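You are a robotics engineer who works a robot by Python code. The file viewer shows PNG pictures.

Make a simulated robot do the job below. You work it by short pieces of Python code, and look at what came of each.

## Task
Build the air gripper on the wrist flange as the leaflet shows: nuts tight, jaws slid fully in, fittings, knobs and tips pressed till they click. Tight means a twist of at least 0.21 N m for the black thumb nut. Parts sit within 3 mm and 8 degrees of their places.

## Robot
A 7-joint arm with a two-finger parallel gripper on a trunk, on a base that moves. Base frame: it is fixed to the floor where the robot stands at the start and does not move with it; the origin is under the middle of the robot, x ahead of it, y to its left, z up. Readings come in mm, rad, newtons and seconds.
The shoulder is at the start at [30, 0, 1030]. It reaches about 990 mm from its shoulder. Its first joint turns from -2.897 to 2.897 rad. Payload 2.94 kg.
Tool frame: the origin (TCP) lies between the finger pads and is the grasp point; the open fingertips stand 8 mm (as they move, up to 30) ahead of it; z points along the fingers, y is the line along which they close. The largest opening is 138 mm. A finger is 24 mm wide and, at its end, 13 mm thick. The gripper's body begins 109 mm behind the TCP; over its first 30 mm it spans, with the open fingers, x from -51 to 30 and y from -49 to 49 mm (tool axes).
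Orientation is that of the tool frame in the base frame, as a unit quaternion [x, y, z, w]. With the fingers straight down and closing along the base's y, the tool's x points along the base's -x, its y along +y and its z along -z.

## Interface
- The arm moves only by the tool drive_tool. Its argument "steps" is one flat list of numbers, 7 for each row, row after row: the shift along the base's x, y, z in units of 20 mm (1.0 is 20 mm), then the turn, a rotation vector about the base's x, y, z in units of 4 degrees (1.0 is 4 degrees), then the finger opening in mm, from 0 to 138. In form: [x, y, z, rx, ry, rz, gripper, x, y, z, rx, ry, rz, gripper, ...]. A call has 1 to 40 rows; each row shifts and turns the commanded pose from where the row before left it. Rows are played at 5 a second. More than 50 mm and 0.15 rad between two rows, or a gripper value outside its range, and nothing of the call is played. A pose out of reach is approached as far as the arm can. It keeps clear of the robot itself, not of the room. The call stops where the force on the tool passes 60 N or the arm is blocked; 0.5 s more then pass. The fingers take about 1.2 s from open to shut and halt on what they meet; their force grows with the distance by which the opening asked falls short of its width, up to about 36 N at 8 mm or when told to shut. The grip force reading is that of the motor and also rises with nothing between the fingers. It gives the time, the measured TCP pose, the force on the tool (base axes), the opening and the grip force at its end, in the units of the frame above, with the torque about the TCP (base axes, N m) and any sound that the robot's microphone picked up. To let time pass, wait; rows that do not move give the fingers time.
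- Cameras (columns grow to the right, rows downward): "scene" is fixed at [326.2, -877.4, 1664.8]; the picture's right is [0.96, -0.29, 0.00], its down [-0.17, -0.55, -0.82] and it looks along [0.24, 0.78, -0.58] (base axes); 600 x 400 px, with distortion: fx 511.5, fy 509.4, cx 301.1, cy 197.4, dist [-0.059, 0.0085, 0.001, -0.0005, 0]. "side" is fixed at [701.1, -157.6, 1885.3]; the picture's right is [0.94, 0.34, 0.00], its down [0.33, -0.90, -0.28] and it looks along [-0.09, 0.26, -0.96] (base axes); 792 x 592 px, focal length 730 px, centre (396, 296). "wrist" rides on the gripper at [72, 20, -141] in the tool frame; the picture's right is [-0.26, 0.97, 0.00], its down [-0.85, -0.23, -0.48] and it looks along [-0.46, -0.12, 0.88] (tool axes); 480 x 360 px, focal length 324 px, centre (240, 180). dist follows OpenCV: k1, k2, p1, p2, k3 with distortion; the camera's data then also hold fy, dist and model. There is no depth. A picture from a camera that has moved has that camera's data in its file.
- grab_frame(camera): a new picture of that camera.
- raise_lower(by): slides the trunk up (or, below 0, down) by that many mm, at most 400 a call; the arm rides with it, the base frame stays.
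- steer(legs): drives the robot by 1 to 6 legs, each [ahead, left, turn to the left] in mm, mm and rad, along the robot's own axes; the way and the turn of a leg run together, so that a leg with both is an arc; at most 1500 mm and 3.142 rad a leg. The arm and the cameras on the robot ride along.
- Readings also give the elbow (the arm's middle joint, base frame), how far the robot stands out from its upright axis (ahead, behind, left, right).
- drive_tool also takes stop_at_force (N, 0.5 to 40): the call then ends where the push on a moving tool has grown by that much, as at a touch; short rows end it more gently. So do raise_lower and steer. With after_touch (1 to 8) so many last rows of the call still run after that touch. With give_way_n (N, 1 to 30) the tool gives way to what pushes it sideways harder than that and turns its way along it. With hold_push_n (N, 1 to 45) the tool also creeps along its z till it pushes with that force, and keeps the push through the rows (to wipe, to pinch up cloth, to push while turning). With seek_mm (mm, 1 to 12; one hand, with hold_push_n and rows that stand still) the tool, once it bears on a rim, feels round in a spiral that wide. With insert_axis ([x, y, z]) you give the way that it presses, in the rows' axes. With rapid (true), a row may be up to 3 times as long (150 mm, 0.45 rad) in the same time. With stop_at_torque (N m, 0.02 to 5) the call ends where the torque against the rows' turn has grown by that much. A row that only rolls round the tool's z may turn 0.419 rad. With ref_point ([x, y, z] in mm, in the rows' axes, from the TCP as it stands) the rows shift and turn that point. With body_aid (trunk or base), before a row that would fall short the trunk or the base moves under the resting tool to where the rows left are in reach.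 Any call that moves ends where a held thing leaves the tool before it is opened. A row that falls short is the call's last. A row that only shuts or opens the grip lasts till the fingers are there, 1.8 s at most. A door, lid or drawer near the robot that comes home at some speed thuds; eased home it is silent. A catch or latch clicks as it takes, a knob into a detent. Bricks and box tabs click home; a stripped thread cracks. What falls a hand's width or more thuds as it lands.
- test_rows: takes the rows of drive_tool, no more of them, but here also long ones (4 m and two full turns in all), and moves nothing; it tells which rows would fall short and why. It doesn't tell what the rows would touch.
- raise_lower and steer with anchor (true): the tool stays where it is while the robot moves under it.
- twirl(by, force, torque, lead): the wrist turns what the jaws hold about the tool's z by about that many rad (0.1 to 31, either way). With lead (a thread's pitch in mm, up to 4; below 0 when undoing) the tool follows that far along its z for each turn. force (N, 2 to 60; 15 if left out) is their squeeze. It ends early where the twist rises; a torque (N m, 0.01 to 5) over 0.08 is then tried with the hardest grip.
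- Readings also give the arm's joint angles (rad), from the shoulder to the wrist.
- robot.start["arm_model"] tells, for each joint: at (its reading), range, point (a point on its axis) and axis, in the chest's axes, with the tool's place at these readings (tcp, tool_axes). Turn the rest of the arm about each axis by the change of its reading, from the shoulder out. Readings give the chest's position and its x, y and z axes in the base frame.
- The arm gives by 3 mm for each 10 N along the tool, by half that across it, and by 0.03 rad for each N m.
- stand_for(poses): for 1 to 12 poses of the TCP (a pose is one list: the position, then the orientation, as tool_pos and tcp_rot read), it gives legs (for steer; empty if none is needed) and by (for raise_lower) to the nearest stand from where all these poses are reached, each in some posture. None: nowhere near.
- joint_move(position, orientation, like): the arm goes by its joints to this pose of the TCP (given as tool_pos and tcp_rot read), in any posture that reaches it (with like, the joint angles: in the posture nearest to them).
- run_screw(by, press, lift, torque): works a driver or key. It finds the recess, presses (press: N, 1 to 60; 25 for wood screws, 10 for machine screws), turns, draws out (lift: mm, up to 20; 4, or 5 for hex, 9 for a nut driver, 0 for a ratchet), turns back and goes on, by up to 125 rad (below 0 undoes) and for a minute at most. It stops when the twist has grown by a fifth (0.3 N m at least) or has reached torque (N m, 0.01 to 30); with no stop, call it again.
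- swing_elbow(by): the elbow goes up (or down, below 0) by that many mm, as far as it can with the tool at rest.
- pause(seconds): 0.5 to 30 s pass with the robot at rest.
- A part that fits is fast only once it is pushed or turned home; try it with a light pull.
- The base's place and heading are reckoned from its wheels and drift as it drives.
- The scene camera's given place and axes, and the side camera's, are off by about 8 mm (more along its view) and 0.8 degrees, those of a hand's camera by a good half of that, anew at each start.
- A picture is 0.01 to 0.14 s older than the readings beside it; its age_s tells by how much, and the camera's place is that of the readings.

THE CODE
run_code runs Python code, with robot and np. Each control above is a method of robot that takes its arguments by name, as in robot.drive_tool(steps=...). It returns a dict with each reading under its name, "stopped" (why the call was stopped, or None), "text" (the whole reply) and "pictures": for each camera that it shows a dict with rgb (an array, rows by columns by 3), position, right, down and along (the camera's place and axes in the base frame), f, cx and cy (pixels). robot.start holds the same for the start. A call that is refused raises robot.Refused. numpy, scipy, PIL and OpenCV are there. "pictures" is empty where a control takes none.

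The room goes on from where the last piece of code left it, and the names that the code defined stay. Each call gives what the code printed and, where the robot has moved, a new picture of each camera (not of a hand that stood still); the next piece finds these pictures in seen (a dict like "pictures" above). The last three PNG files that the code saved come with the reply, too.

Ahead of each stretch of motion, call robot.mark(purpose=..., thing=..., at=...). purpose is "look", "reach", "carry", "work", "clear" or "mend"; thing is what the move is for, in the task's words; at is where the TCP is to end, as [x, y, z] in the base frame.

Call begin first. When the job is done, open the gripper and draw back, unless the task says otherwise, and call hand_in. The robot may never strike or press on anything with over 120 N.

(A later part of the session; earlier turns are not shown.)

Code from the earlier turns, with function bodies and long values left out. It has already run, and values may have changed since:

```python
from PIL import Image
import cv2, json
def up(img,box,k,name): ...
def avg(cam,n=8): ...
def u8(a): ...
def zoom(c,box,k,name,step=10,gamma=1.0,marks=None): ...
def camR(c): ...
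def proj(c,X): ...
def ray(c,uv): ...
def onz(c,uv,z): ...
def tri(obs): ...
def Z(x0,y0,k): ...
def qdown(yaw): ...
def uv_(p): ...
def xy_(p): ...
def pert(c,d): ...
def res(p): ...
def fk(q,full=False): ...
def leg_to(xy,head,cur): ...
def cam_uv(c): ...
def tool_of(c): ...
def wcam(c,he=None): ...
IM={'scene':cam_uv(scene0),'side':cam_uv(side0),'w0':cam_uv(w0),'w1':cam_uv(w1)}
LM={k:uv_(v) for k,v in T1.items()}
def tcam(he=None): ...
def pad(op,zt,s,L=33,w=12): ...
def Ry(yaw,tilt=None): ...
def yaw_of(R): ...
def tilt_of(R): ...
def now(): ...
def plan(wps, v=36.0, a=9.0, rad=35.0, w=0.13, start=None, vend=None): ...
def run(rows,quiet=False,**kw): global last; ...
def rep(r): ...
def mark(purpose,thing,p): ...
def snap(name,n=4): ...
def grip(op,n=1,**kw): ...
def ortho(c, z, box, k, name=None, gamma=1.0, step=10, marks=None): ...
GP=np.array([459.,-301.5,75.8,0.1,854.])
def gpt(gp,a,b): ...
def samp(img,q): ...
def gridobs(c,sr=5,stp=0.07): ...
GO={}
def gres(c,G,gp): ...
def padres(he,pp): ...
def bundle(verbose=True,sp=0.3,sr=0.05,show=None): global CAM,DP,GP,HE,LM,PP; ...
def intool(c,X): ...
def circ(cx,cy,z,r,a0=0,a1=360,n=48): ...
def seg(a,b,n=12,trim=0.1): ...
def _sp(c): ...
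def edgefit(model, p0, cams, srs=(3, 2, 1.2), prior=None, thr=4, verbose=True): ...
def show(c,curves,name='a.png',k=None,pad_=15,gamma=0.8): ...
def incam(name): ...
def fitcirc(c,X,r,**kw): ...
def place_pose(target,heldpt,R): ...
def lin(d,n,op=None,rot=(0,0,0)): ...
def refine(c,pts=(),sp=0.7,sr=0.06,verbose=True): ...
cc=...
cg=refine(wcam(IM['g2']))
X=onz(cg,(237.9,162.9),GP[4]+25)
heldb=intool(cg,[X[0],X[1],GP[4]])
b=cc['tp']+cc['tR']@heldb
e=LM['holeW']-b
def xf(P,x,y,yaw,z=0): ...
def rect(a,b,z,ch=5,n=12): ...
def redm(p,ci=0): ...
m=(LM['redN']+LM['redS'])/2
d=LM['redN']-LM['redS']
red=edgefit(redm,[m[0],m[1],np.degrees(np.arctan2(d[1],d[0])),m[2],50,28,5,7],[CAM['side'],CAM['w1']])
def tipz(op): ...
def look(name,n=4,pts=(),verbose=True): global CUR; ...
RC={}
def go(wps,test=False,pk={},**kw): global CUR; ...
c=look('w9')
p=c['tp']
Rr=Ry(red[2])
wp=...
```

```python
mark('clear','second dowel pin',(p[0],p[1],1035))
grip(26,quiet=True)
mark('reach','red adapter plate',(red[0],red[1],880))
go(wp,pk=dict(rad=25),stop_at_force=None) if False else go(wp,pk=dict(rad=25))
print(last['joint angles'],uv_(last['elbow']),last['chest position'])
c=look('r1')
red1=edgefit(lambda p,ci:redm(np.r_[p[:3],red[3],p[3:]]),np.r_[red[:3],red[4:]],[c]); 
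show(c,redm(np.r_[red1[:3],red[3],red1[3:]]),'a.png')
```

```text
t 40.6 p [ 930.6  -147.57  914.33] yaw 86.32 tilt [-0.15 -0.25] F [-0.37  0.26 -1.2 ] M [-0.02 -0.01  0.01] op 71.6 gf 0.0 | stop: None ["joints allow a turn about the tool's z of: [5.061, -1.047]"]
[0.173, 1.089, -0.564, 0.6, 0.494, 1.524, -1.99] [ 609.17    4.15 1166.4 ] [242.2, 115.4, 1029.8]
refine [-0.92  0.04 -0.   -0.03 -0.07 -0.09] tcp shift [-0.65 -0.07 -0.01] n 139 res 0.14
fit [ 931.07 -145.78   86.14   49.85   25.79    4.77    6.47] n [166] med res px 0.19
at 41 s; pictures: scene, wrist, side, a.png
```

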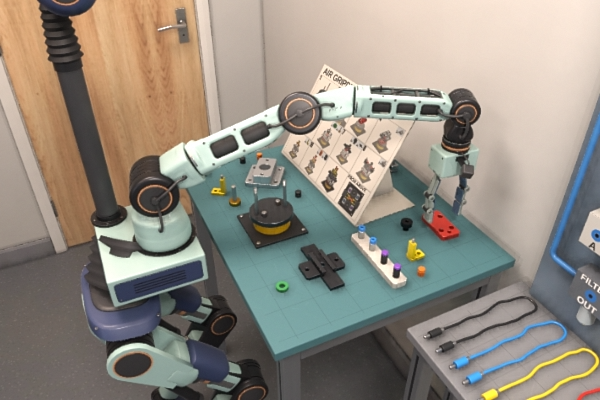

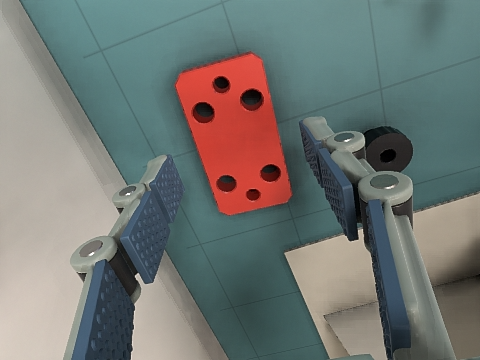

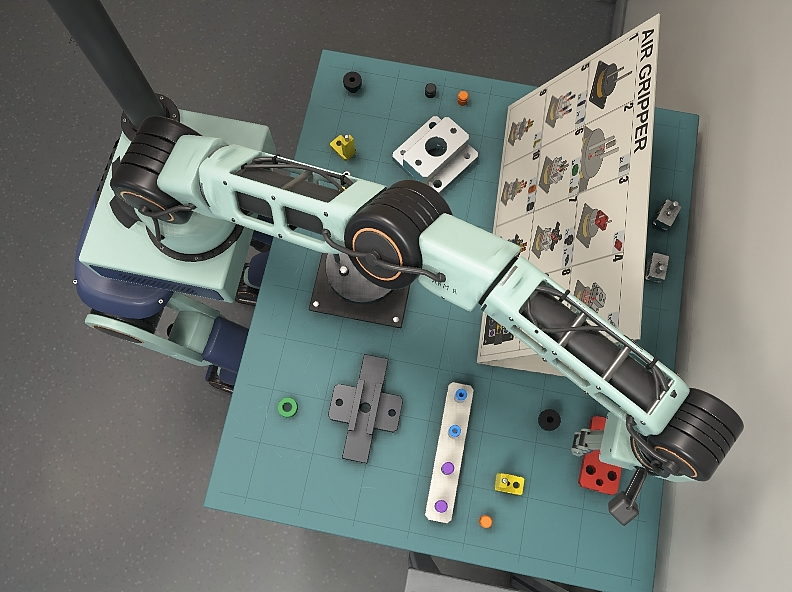

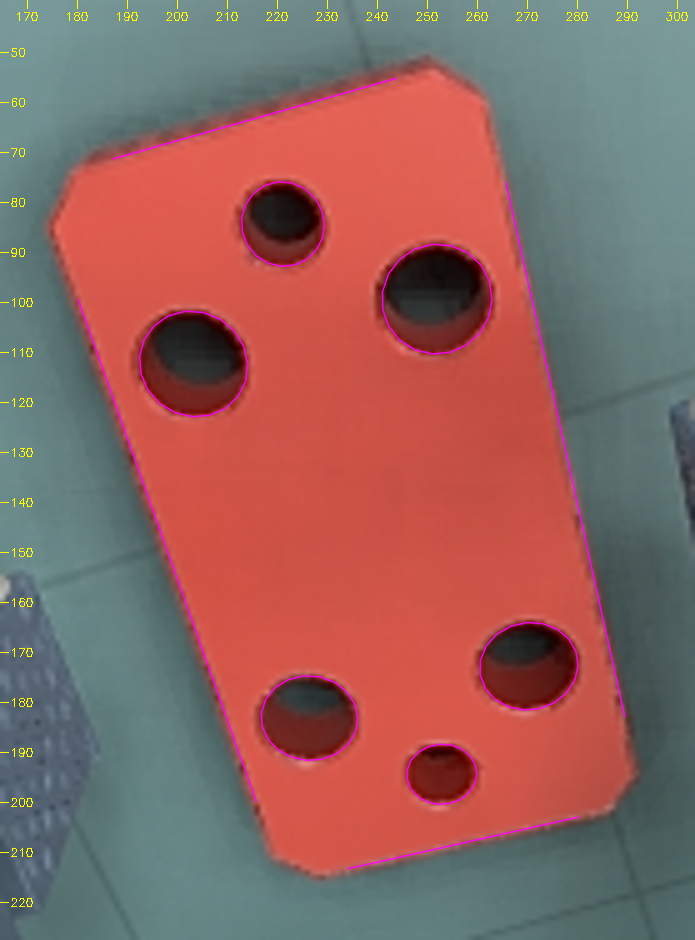

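```python
Rr=Ry(red1[2])
go([((red1[0],red1[1],880.3),Rr,66)],quiet=True); grip(0)
c=look('r2')
red2=edgefit(lambda p,ci:redm(np.r_[p[:3],red[3],p[3:]]),red1,[c]); 
show(c,redm(np.r_[red2[:3],red[3],red2[3:]]),'a.png')
print(intool(c,[red2[0],red2[1],GP[4]]),red2[2]-yaw_of(c['tR']),tilt_of(c['tR']))
```

```text
t 42.8 p [ 932.74 -144.63  879.74] yaw 86.22 tilt [0.02 0.2 ] F [-0.31 -0.05  0.7 ] M [-0.01  0.04  0.  ] op 52.1 gf 35.3 | stop: None ['mean force: [-0.23, 0.15, 0.35]', "joints allow a turn about the tool's z of: [5.061, -1.047]"]
refine [-1.15 -0.24  0.38 -0.03 -0.13 -0.  ] tcp shift [-0.84 -0.31  0.39] n 113 res 0.14
fit [ 931.71 -145.86   86.27   49.73   25.82    4.83    6.47] n [165] med res px 0.19
[ 0.91  0.09 30.77] 0.05085763779298702 [-0.01  0.07]
at 43 s; pictures: scene, wrist, side, a.png
```

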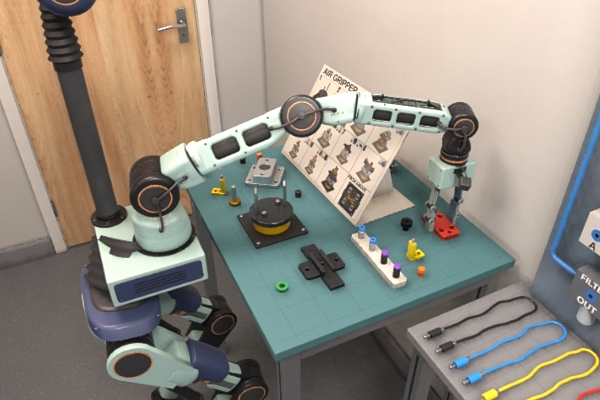

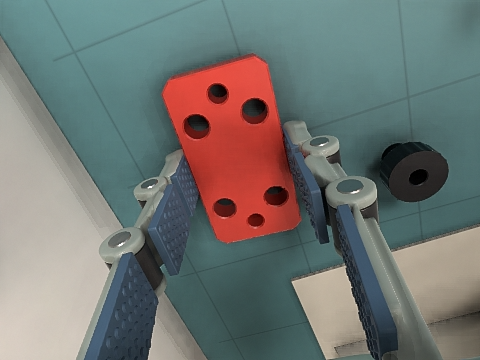

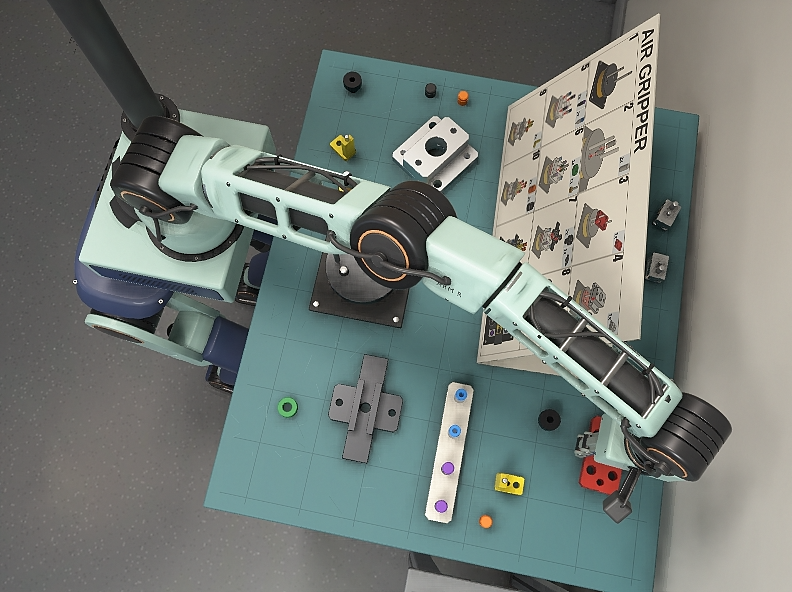

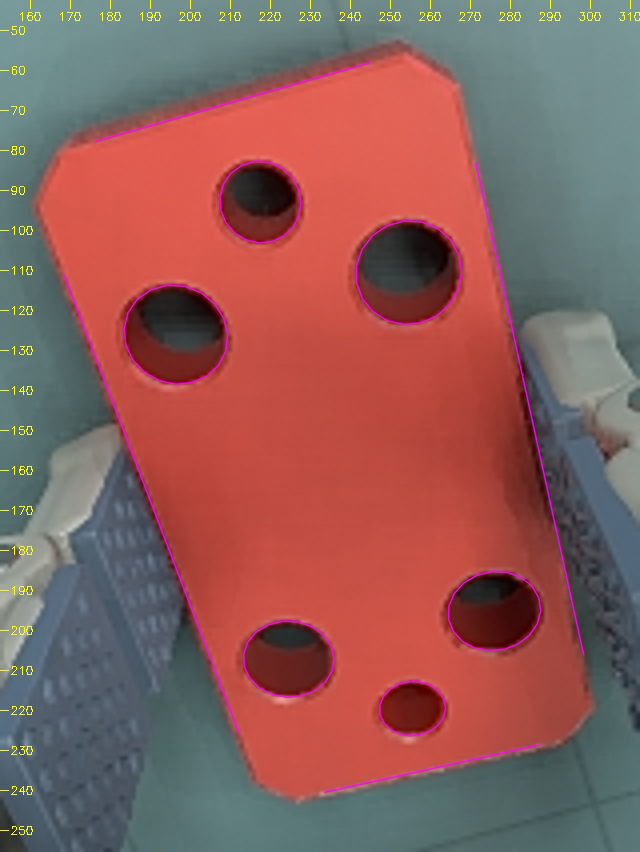

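```python
heldb=intool(c,[red2[0],red2[1],GP[4]]); dyaw=red2[2]-yaw_of(c['tR'])
FC=np.array([549.65,45.5]); FY=0.3
Rf=Ry(FY-dyaw); tg=place_pose([FC[0],FC[1],985],heldb,Rf); p=c['tp']
wp=[((p[0]-2,p[1],925),Rr,0),((720,-150,1020),Ry(60),0),((570,-20,1045),Ry(15),0),((tg[0],tg[1],1040),Rf,0),(tg,Rf,0)]
mark('carry','red adapter plate',(tg[0],tg[1],930))
go(wp,pk=dict(rad=30)); print(last['joint angles'],uv_(last['elbow']))
c=look('r3')
def studs(z0=899.2,z1=977.5): 
    return [xf(circ(s*38,0,z,r),FC[0],FC[1],FY) for s in(1,-1) for z,r in((z1,3.1),)]
ct=incam('r3')
def in_hand(m,p0,name,**kw): return edgefit(m,p0,[incam(name)],**kw)
def tl(P): P=np.asarray(P,float); return P*[-1,1,-1]   # upright part frame -> tool frame (yaw 0)
def redh(p,ci=0): return [tl(q) for q in redm(np.r_[p[:4],red2[3:]])]
h=in_hand(redh,[-heldb[0],heldb[1],dyaw,-heldb[2]+13.55],'r3')
show(c,[q@c['tR'].T+c['tp'] for q in redh(h)]+studs(),'a.png')
print('plate foot',c['tp']+c['tR']@heldb,yaw_of(c['tR'])+dyaw,tilt_of(c['tR']))
```

```text
t 47.4 p [ 550.96   48.01 1014.61] yaw -0.26 tilt [-0.07  0.09] F [-0.32  0.55 -1.  ] M [0.01 0.04 0.02] op 52.1 gf 35.7 | stop: None ["joints allow a turn about the tool's z of: [2.269, -4.189]"]
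[-0.524, -0.346, -0.499, 2.244, -0.176, 1.21, 0.112] [ 213.79   18.64 1378.1 ]
refine [-0.36 -0.29  0.29  0.02 -0.02  0.13] tcp shift [-0.27 -0.09  0.31] n 231 res 0.07
fit [ -0.97  -0.38   0.05 -17.25] n [165] med res px 0.32
plate foot [549.74  47.98 984.15] -0.07855570246000029 [-0.05  0.07]
at 47 s; pictures: scene, wrist, side, a.png
```

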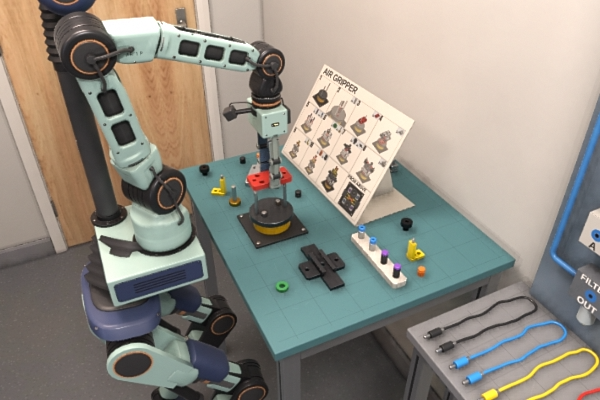

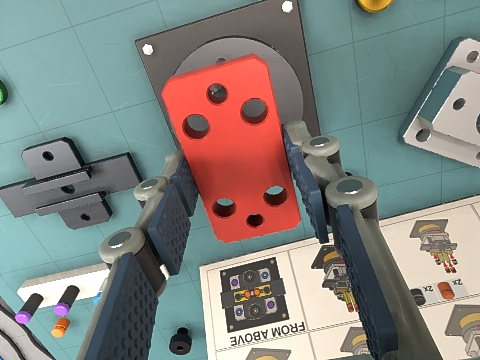

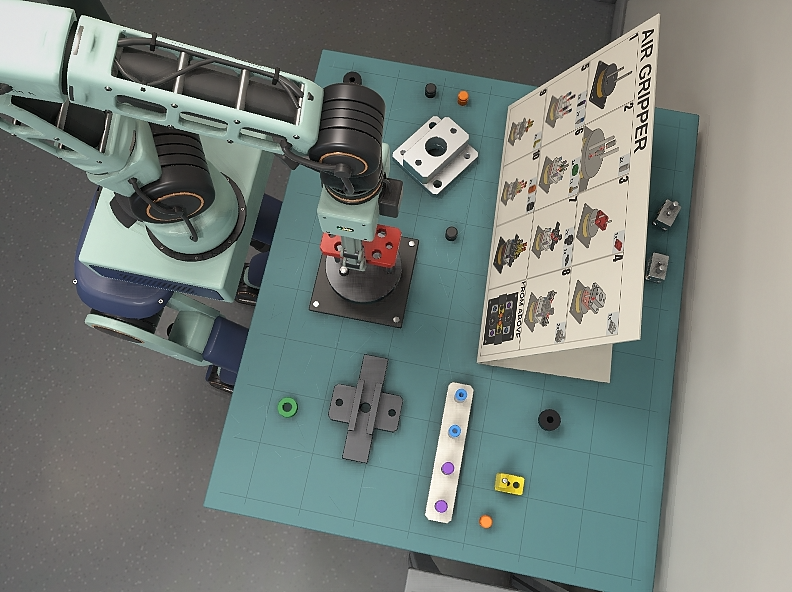

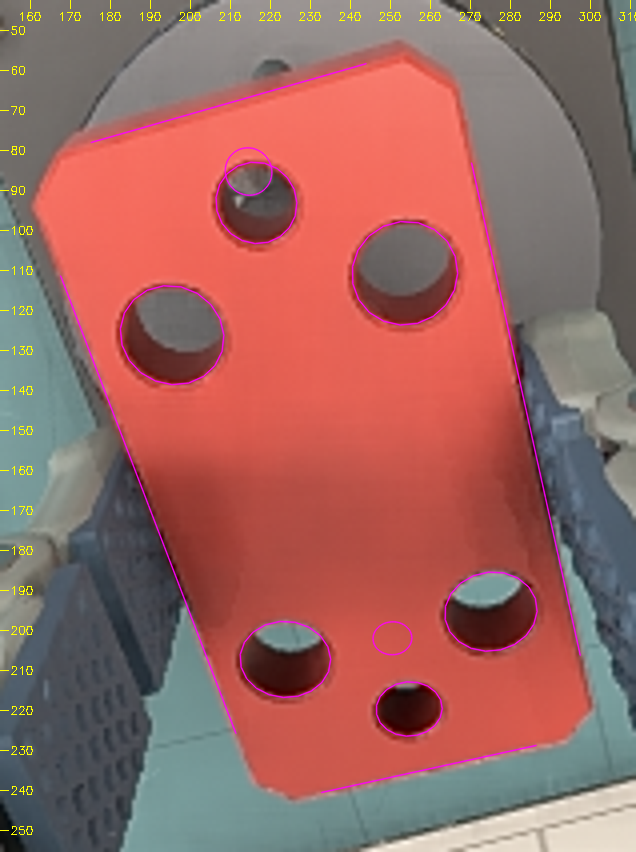

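```python
heldb=np.array([-h[0],h[1],30.8]); dyaw=h[2]
Rf=Ry(FY-dyaw); tg=place_pose([FC[0],FC[1],979.5],heldb,Rf)
go([(tg,Rf,0)],pk=dict(v=12,a=4))
c=look('r4'); print('plate foot',c['tp']+c['tR']@heldb,yaw_of(c['tR'])+dyaw,tilt_of(c['tR']))
cur=[q@c['tR'].T+c['tp'] for q in redh(h)]
show(c,[cur[4+1],cur[5]-[0,0,13.5],studs()[1]],'a.png')
```

```text
t 48.3 p [ 549.45   43.84 1009.68] yaw 0.45 tilt [-0.07  0.04] F [-0.32  0.55 -2.  ] M [ 0.01 -0.02 -0.01] op 52.1 gf 35.4 | stop: None ["joints allow a turn about the tool's z of: [2.269, -4.189]"]
refine [ 0.48  0.69  0.19  0.03 -0.04 -0.02] tcp shift [0.57 0.73 0.23] n 227 res 0.06
plate foot [549.06  44.16 979.11] 0.48211011841373064 [-0.04 -0.  ]
at 48 s; pictures: scene, wrist, side, a.png
```

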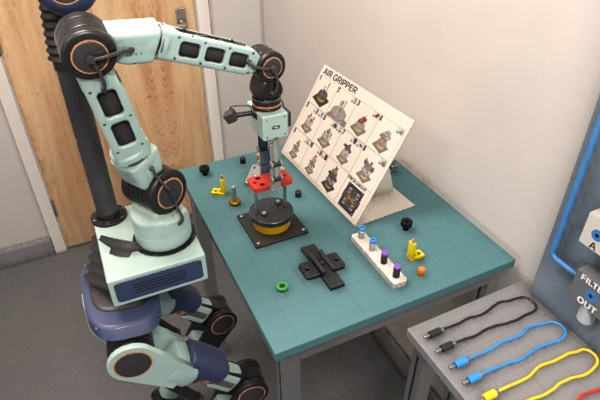

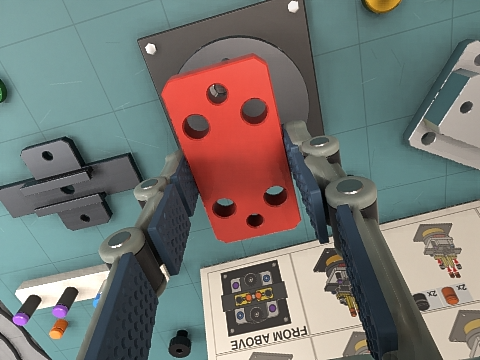

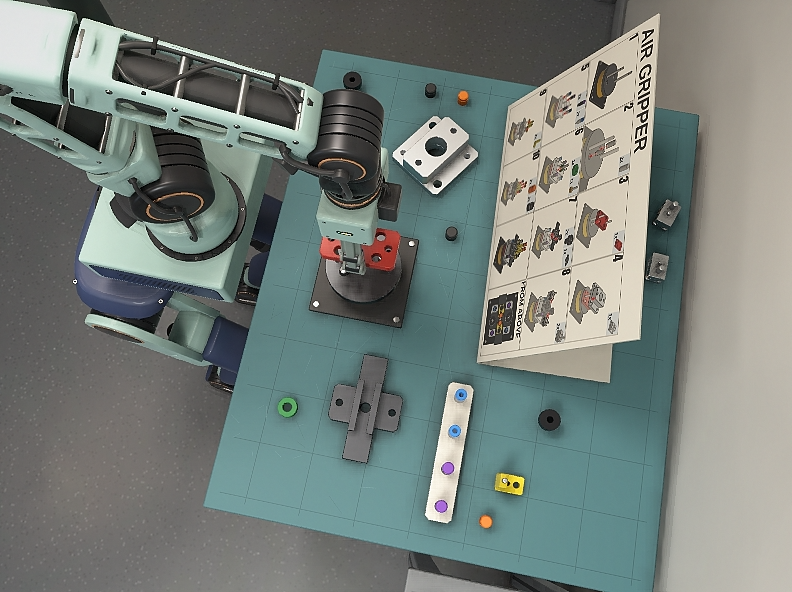

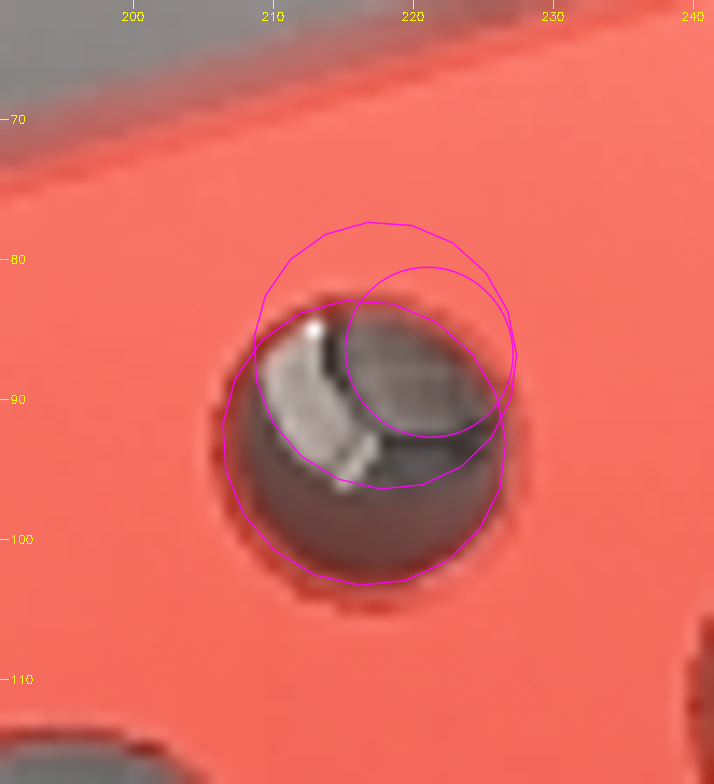

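```python
b=c['tp']+c['tR']@heldb; e=FC-b[:2]
rows=lin([e[0]*.7,e[1]*.7,-.5],1)+lin([0,0,-8],4)+lin([0,0,-54],11)
run(rows,stop_at_force=10)
c=look('r5'); print('plate foot',c['tp']+c['tR']@heldb,yaw_of(c['tR'])+dyaw,tilt_of(c['tR']))
```

```text
t 51.9 p [550.09  44.79 947.51] yaw 0.34 tilt [0.02 0.14] F [-1.12 -0.03 -1.3 ] M [ 0.03 -0.01 -0.06] op 52.1 gf 35.7 | stop: None ["joints allow a turn about the tool's z of: [2.269, -4.189]"]
refine [ 0.34  0.18 -0.59 -0.05 -0.07  0.08] tcp shift [ 0.53  0.15 -0.48] n 203 res 0.08
plate foot [549.61  44.53 916.23] 0.46671477111261167 [-0.03  0.08]
at 52 s; pictures: scene, wrist, side
```

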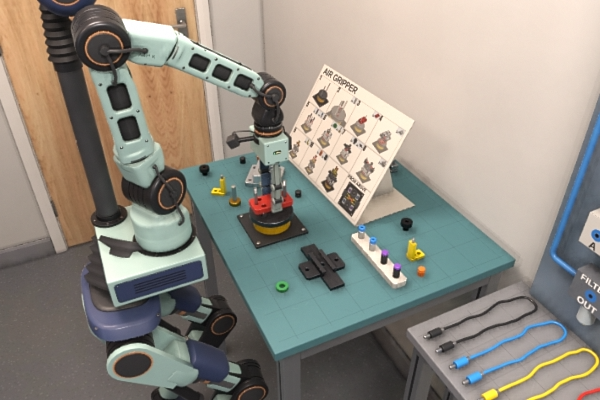

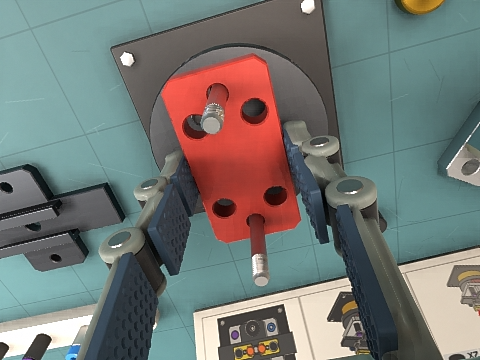

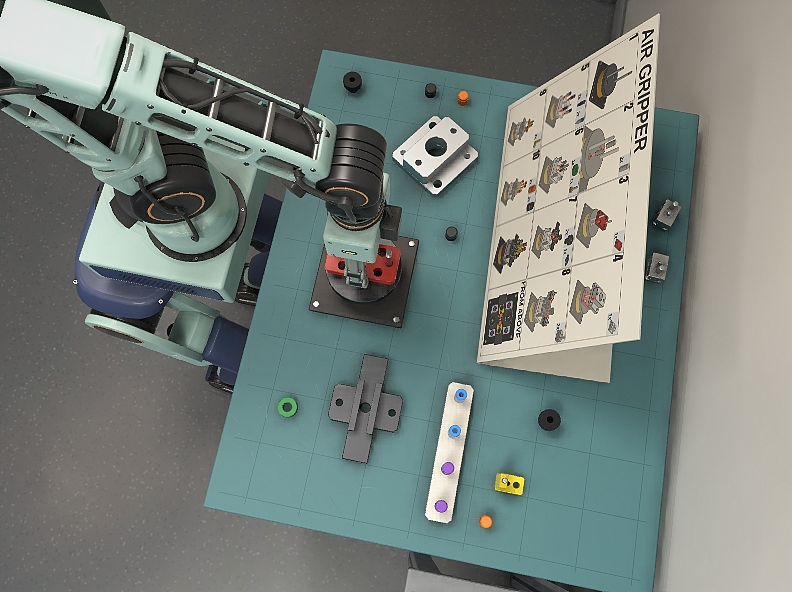

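```python
run(lin([0,0.7,-2],1)+lin([0,0,-19],7),stop_at_force=10)
c=look('r6'); print('plate foot',c['tp']+c['tR']@heldb,yaw_of(c['tR'])+dyaw,tilt_of(c['tR']))
zoom(c,(150,40,320,300),4,'a.png')
```

```text
t 54.4 p [548.94  45.6  929.89] yaw 0.39 tilt [-0.08  0.11] F [-0.29 -0.56 -0.4 ] M [ 0.04 -0.03  0.01] op 52.1 gf 35.6 | stop: stopped in row 8: the force on the tool changed by as much as was asked; the commanded pose now lies on the row's line, as far along as the tool got ["joints allow a turn about the tool's z of: [2.443, -4.189]", "stopped in row 8: the force on the tool changed by as much as was asked; the commanded pose now lies on the row's line, as far along as the tool got"]
refine [ 0.98  0.4   0.01  0.1  -0.15  0.03] tcp shift [1.36 0.69 0.17] n 191 res 0.08
plate foot [549.36  45.91 899.26] 0.46880453613200324 [ 0.02 -0.04]
at 54 s; pictures: scene, wrist, side, a.png
```

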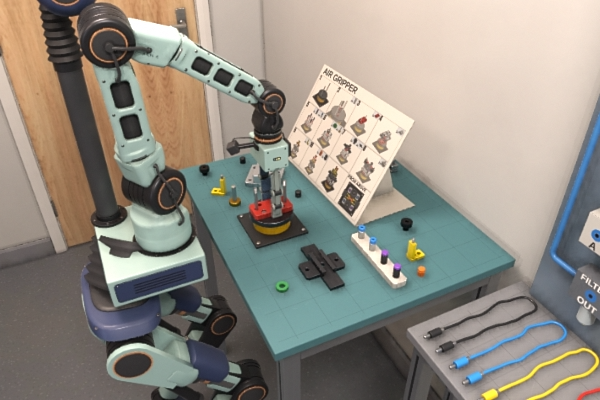

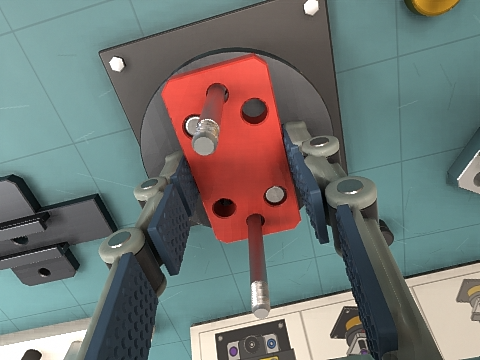

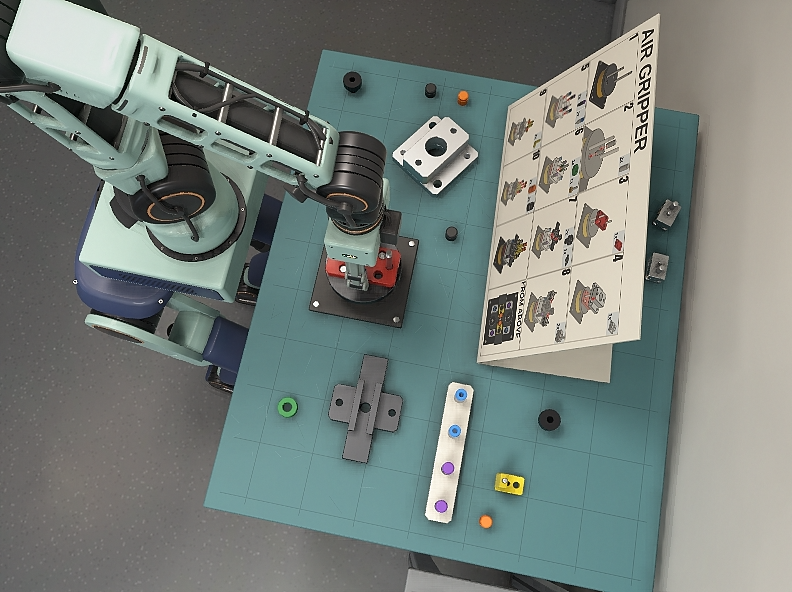

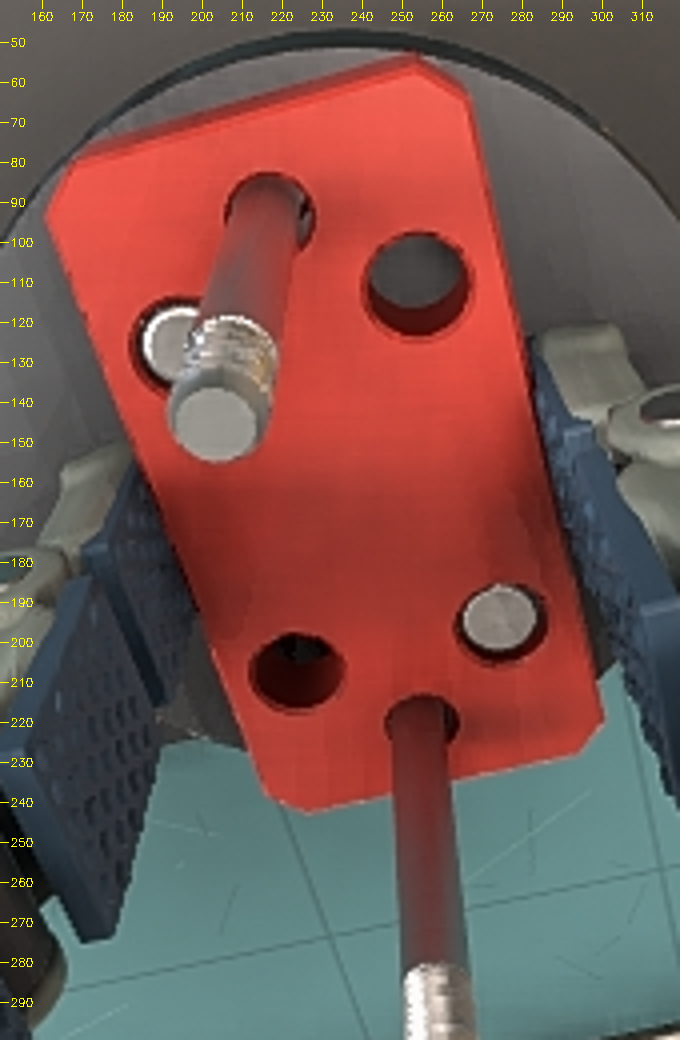

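```python
for k in ('leafTL','leafTR','leafBL','leafBR','bore','bodyh1','bodyh2','bodyc1','bodyc2','bodyc3','bodyc4'): print(k,LM[k])
def bodym(p,ci=0):
    x,y,yaw,z,a,b,rb,r1,zb,cx,cy,r2,r3=p
    cs=rect(a,b,-.3,6)+[circ(0,0,0,rb,n=36)]+[circ(s*38,0,0,r1,n=16) for s in(1,-1)]
    cs+=[circ(s*cx,s*cy,zb-z,r2,n=14) for s in(1,-1)]+[circ(s*cx,-s*cy,zb-z,r3,n=14) for s in(1,-1)]
    return [xf(q,x,y,yaw,z) for q in cs]
d=LM['bodyh1']-LM['bodyh2']; yw=np.degrees(np.arctan2(d[1],d[0]))
body=edgefit(bodym,[*LM['bore'][:2],yw,LM['bore'][2],50,21,17,5,LM['bodyc1'][2],32,37,6.5,5],[CAM['side'],CAM['w6'],CAM['w7']])
show(CAM['w6'],bodym(body),'a.png'); show(CAM['side'],bodym(body),'b.png')
zoom(CAM['w7'],(0,220,140,360),7,'c.png')
```

```text
leafTL [ 865.26  374.05 1113.85]
leafTR [ 889.24  -44.42 1111.47]
leafBL [715.65 368.18 853.79]
leafBR [736.9  -52.43 853.76]
bore [616.36 256.08 888.46]
bodyh1 [637.25 287.98 888.64]
bodyh2 [595.17 224.74 888.27]
bodyc1 [602.74 305.53 861.42]
bodyc2 [567.02 250.03 861.63]
bodyc3 [628.9  208.31 862.91]
bodyc4 [665.24 263.1  863.29]
fit [616.34 255.98  56.29 888.76  49.99  25.81  16.48   4.66 862.69  33.04  37.37   6.34   4.31] n [170, 167, 131] med res px 0.13
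at 54 s; pictures: a.png, b.png, c.png
```

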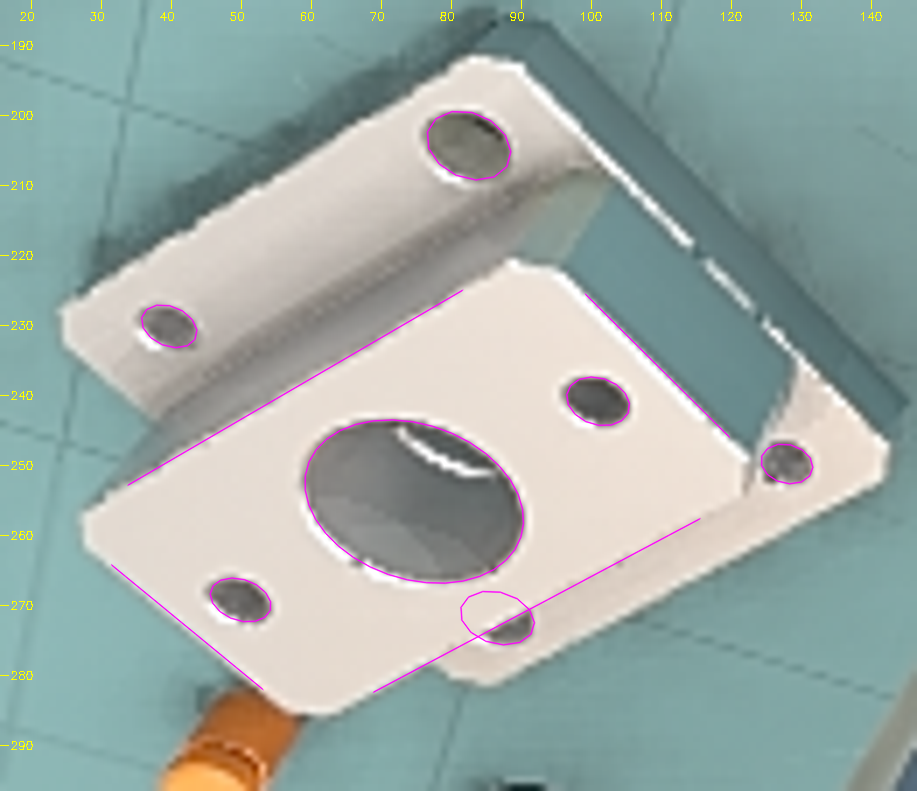

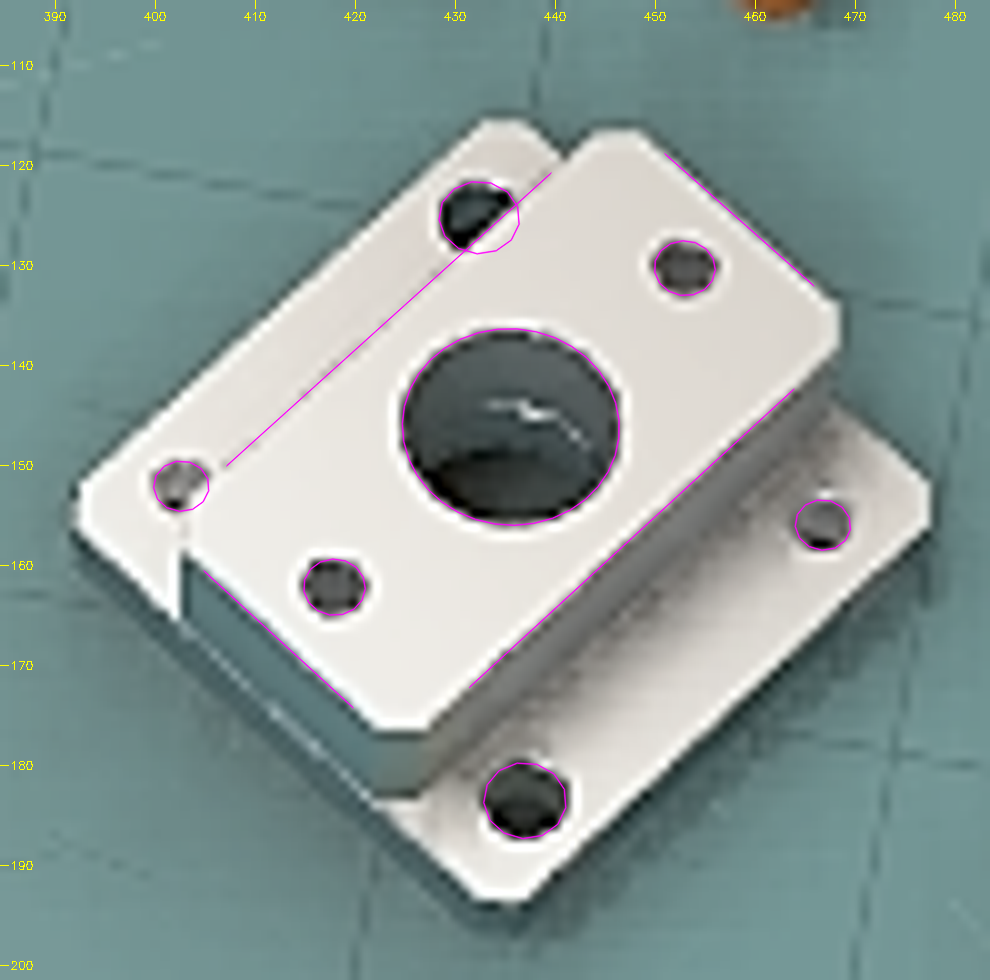

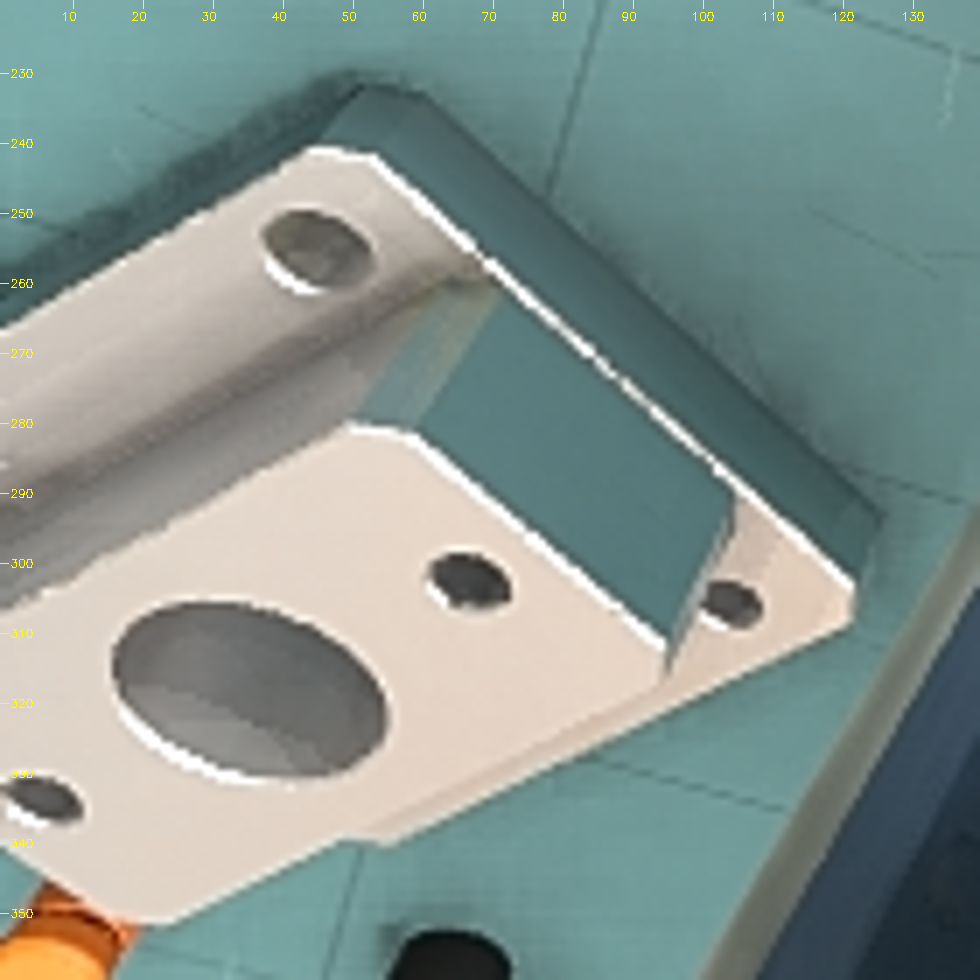

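```python
p=c['tp']
mark('clear','red adapter plate',(p[0],p[1],1030))
grip(66,quiet=True)
mark('look','leaflet, steps 5 to 7',(735,215,1005))
wp=[((p[0],p[1],1030),Rf,66),((640,150,1025),Ry(-6),138),((735,215,1005),Ry(-12),138)]
go(wp,pk=dict(rad=25))
c=look('L1',8)
def leaf(c,box,k,name):
    TL,TR,BL=LM['leafTL'],LM['leafTR'],LM['leafBL']; x0,y0,x1,y1=box
    A,B=np.meshgrid(np.linspace(x0,x1,int((x1-x0)*420*k)),np.linspace(y0,y1,int((y1-y0)*300*k)))
    X=TL+A[...,None]*(TR-TL)+B[...,None]*(BL-TL); q=proj(c,X).astype(np.float32)
    Image.fromarray(u8(cv2.remap(np.asarray(c['rgb'],np.float32),q[...,0],q[...,1],cv2.INTER_LANCZOS4))).save(name)
leaf(c,(0.0,0.36,0.78,1.0),5,'a.png'); leaf(c,(0.25,0.38,0.52,0.71),10,'b.png')
```

```text
t 58.2 p [ 735.35  214.9  1006.07] yaw -11.90 tilt [ 0.03 -0.25] F [-0.22  0.54 -0.8 ] M [ 0.01 -0.   -0.06] op 138.0 gf 0.1 | stop: None ["joints allow a turn about the tool's z of: [3.316, -3.491]"]
refine [ 0.62  0.85 -0.75 -0.01 -0.02  0.03] tcp shift [ 0.69  0.88 -0.73] n 95 res 0.07
at 58 s; pictures: scene, wrist, side, a.png, b.png
```

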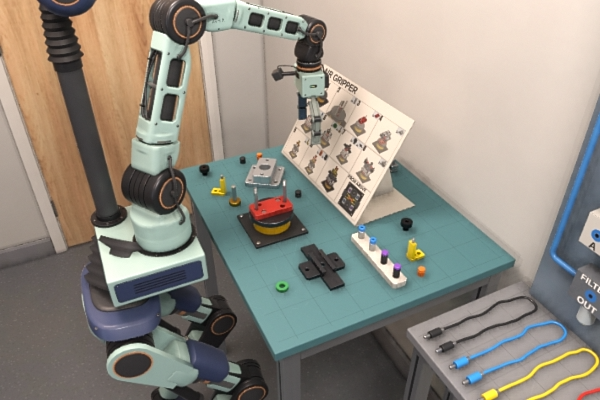

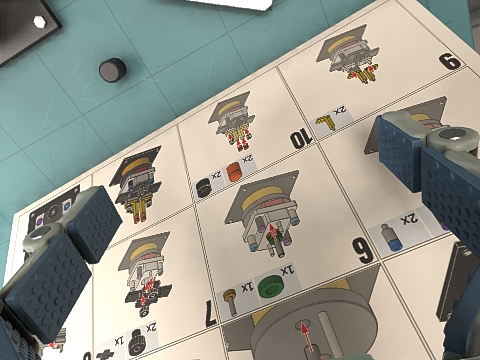

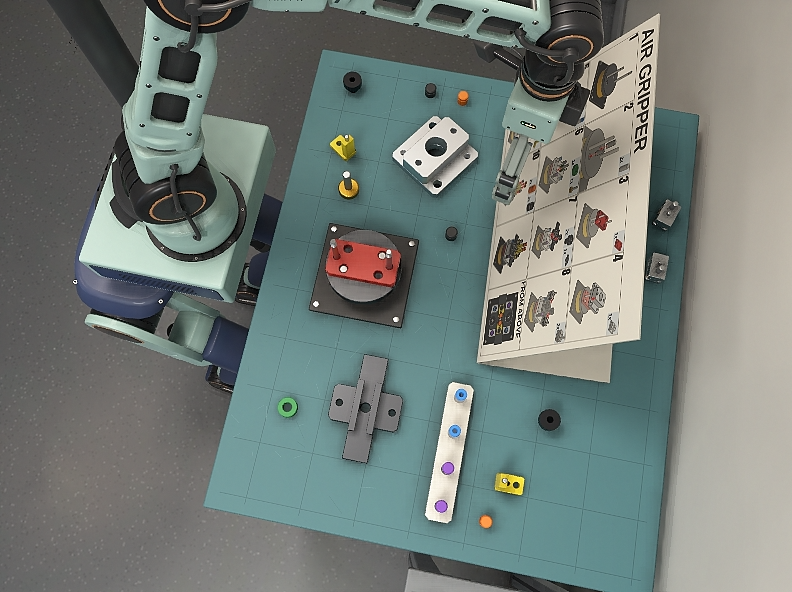

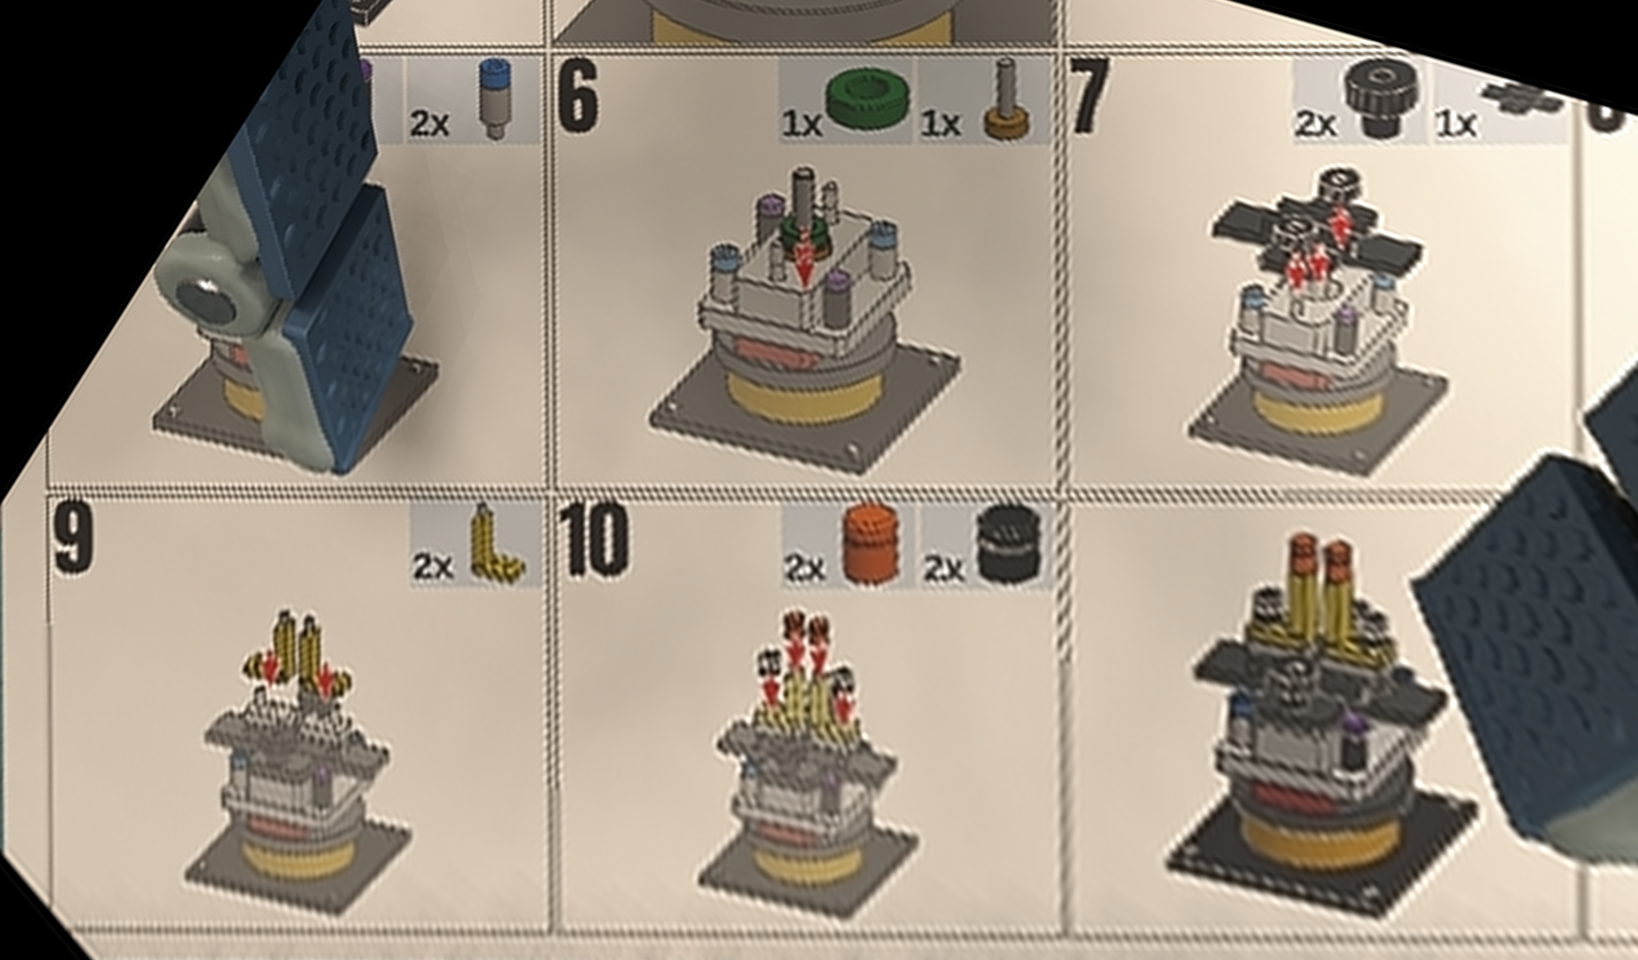

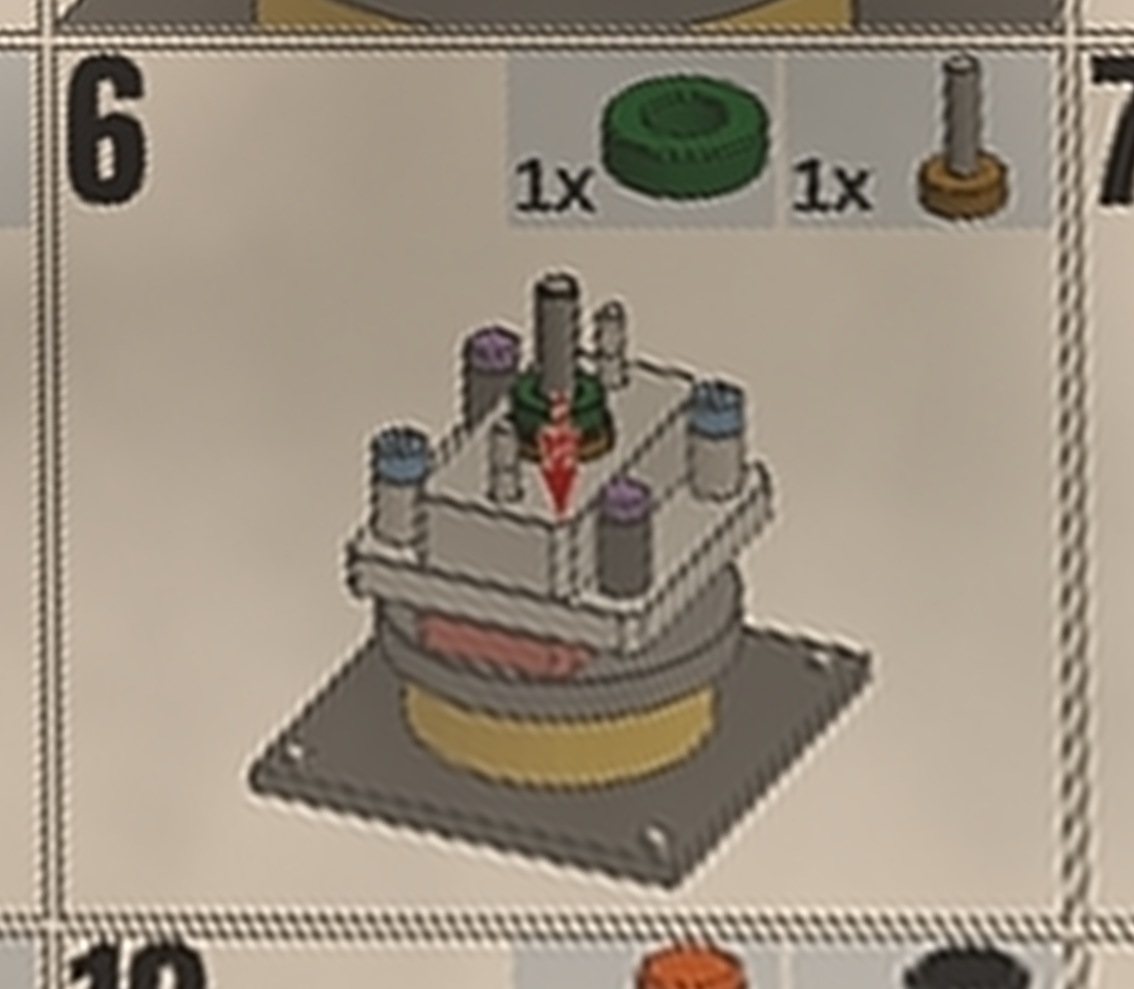

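```python
Rb=Ry(body[2])
mark('reach','cylinder body',(body[0],body[1],896))
go([((body[0]+10,body[1]-3,975),Ry(body[2]-6),72),((body[0],body[1],925),Rb,72)],pk=dict(rad=25))
c=look('b1')
def bm(p,ci=0): return bodym(np.r_[p[:3],body[3:]])
b1=edgefit(bm,body[:3],[c]); show(c,bm(b1),'a.png')
```

```text
t 61.5 p [615.54 255.62 924.59] yaw 56.04 tilt [-0.17 -0.14] F [ 0.47  0.43 -0.2 ] M [-0.06 -0.    0.01] op 72.1 gf 0.0 | stop: None ["joints allow a turn about the tool's z of: [3.491, -2.443]"]
refine [ 0.13 -0.18  1.18  0.05 -0.04  0.02] tcp shift [ 0.21 -0.05  1.26] n 121 res 0.14
fit [616.41 255.69  56.04] n [158] med res px 0.27
at 61 s; pictures: scene, wrist, side, a.png
```

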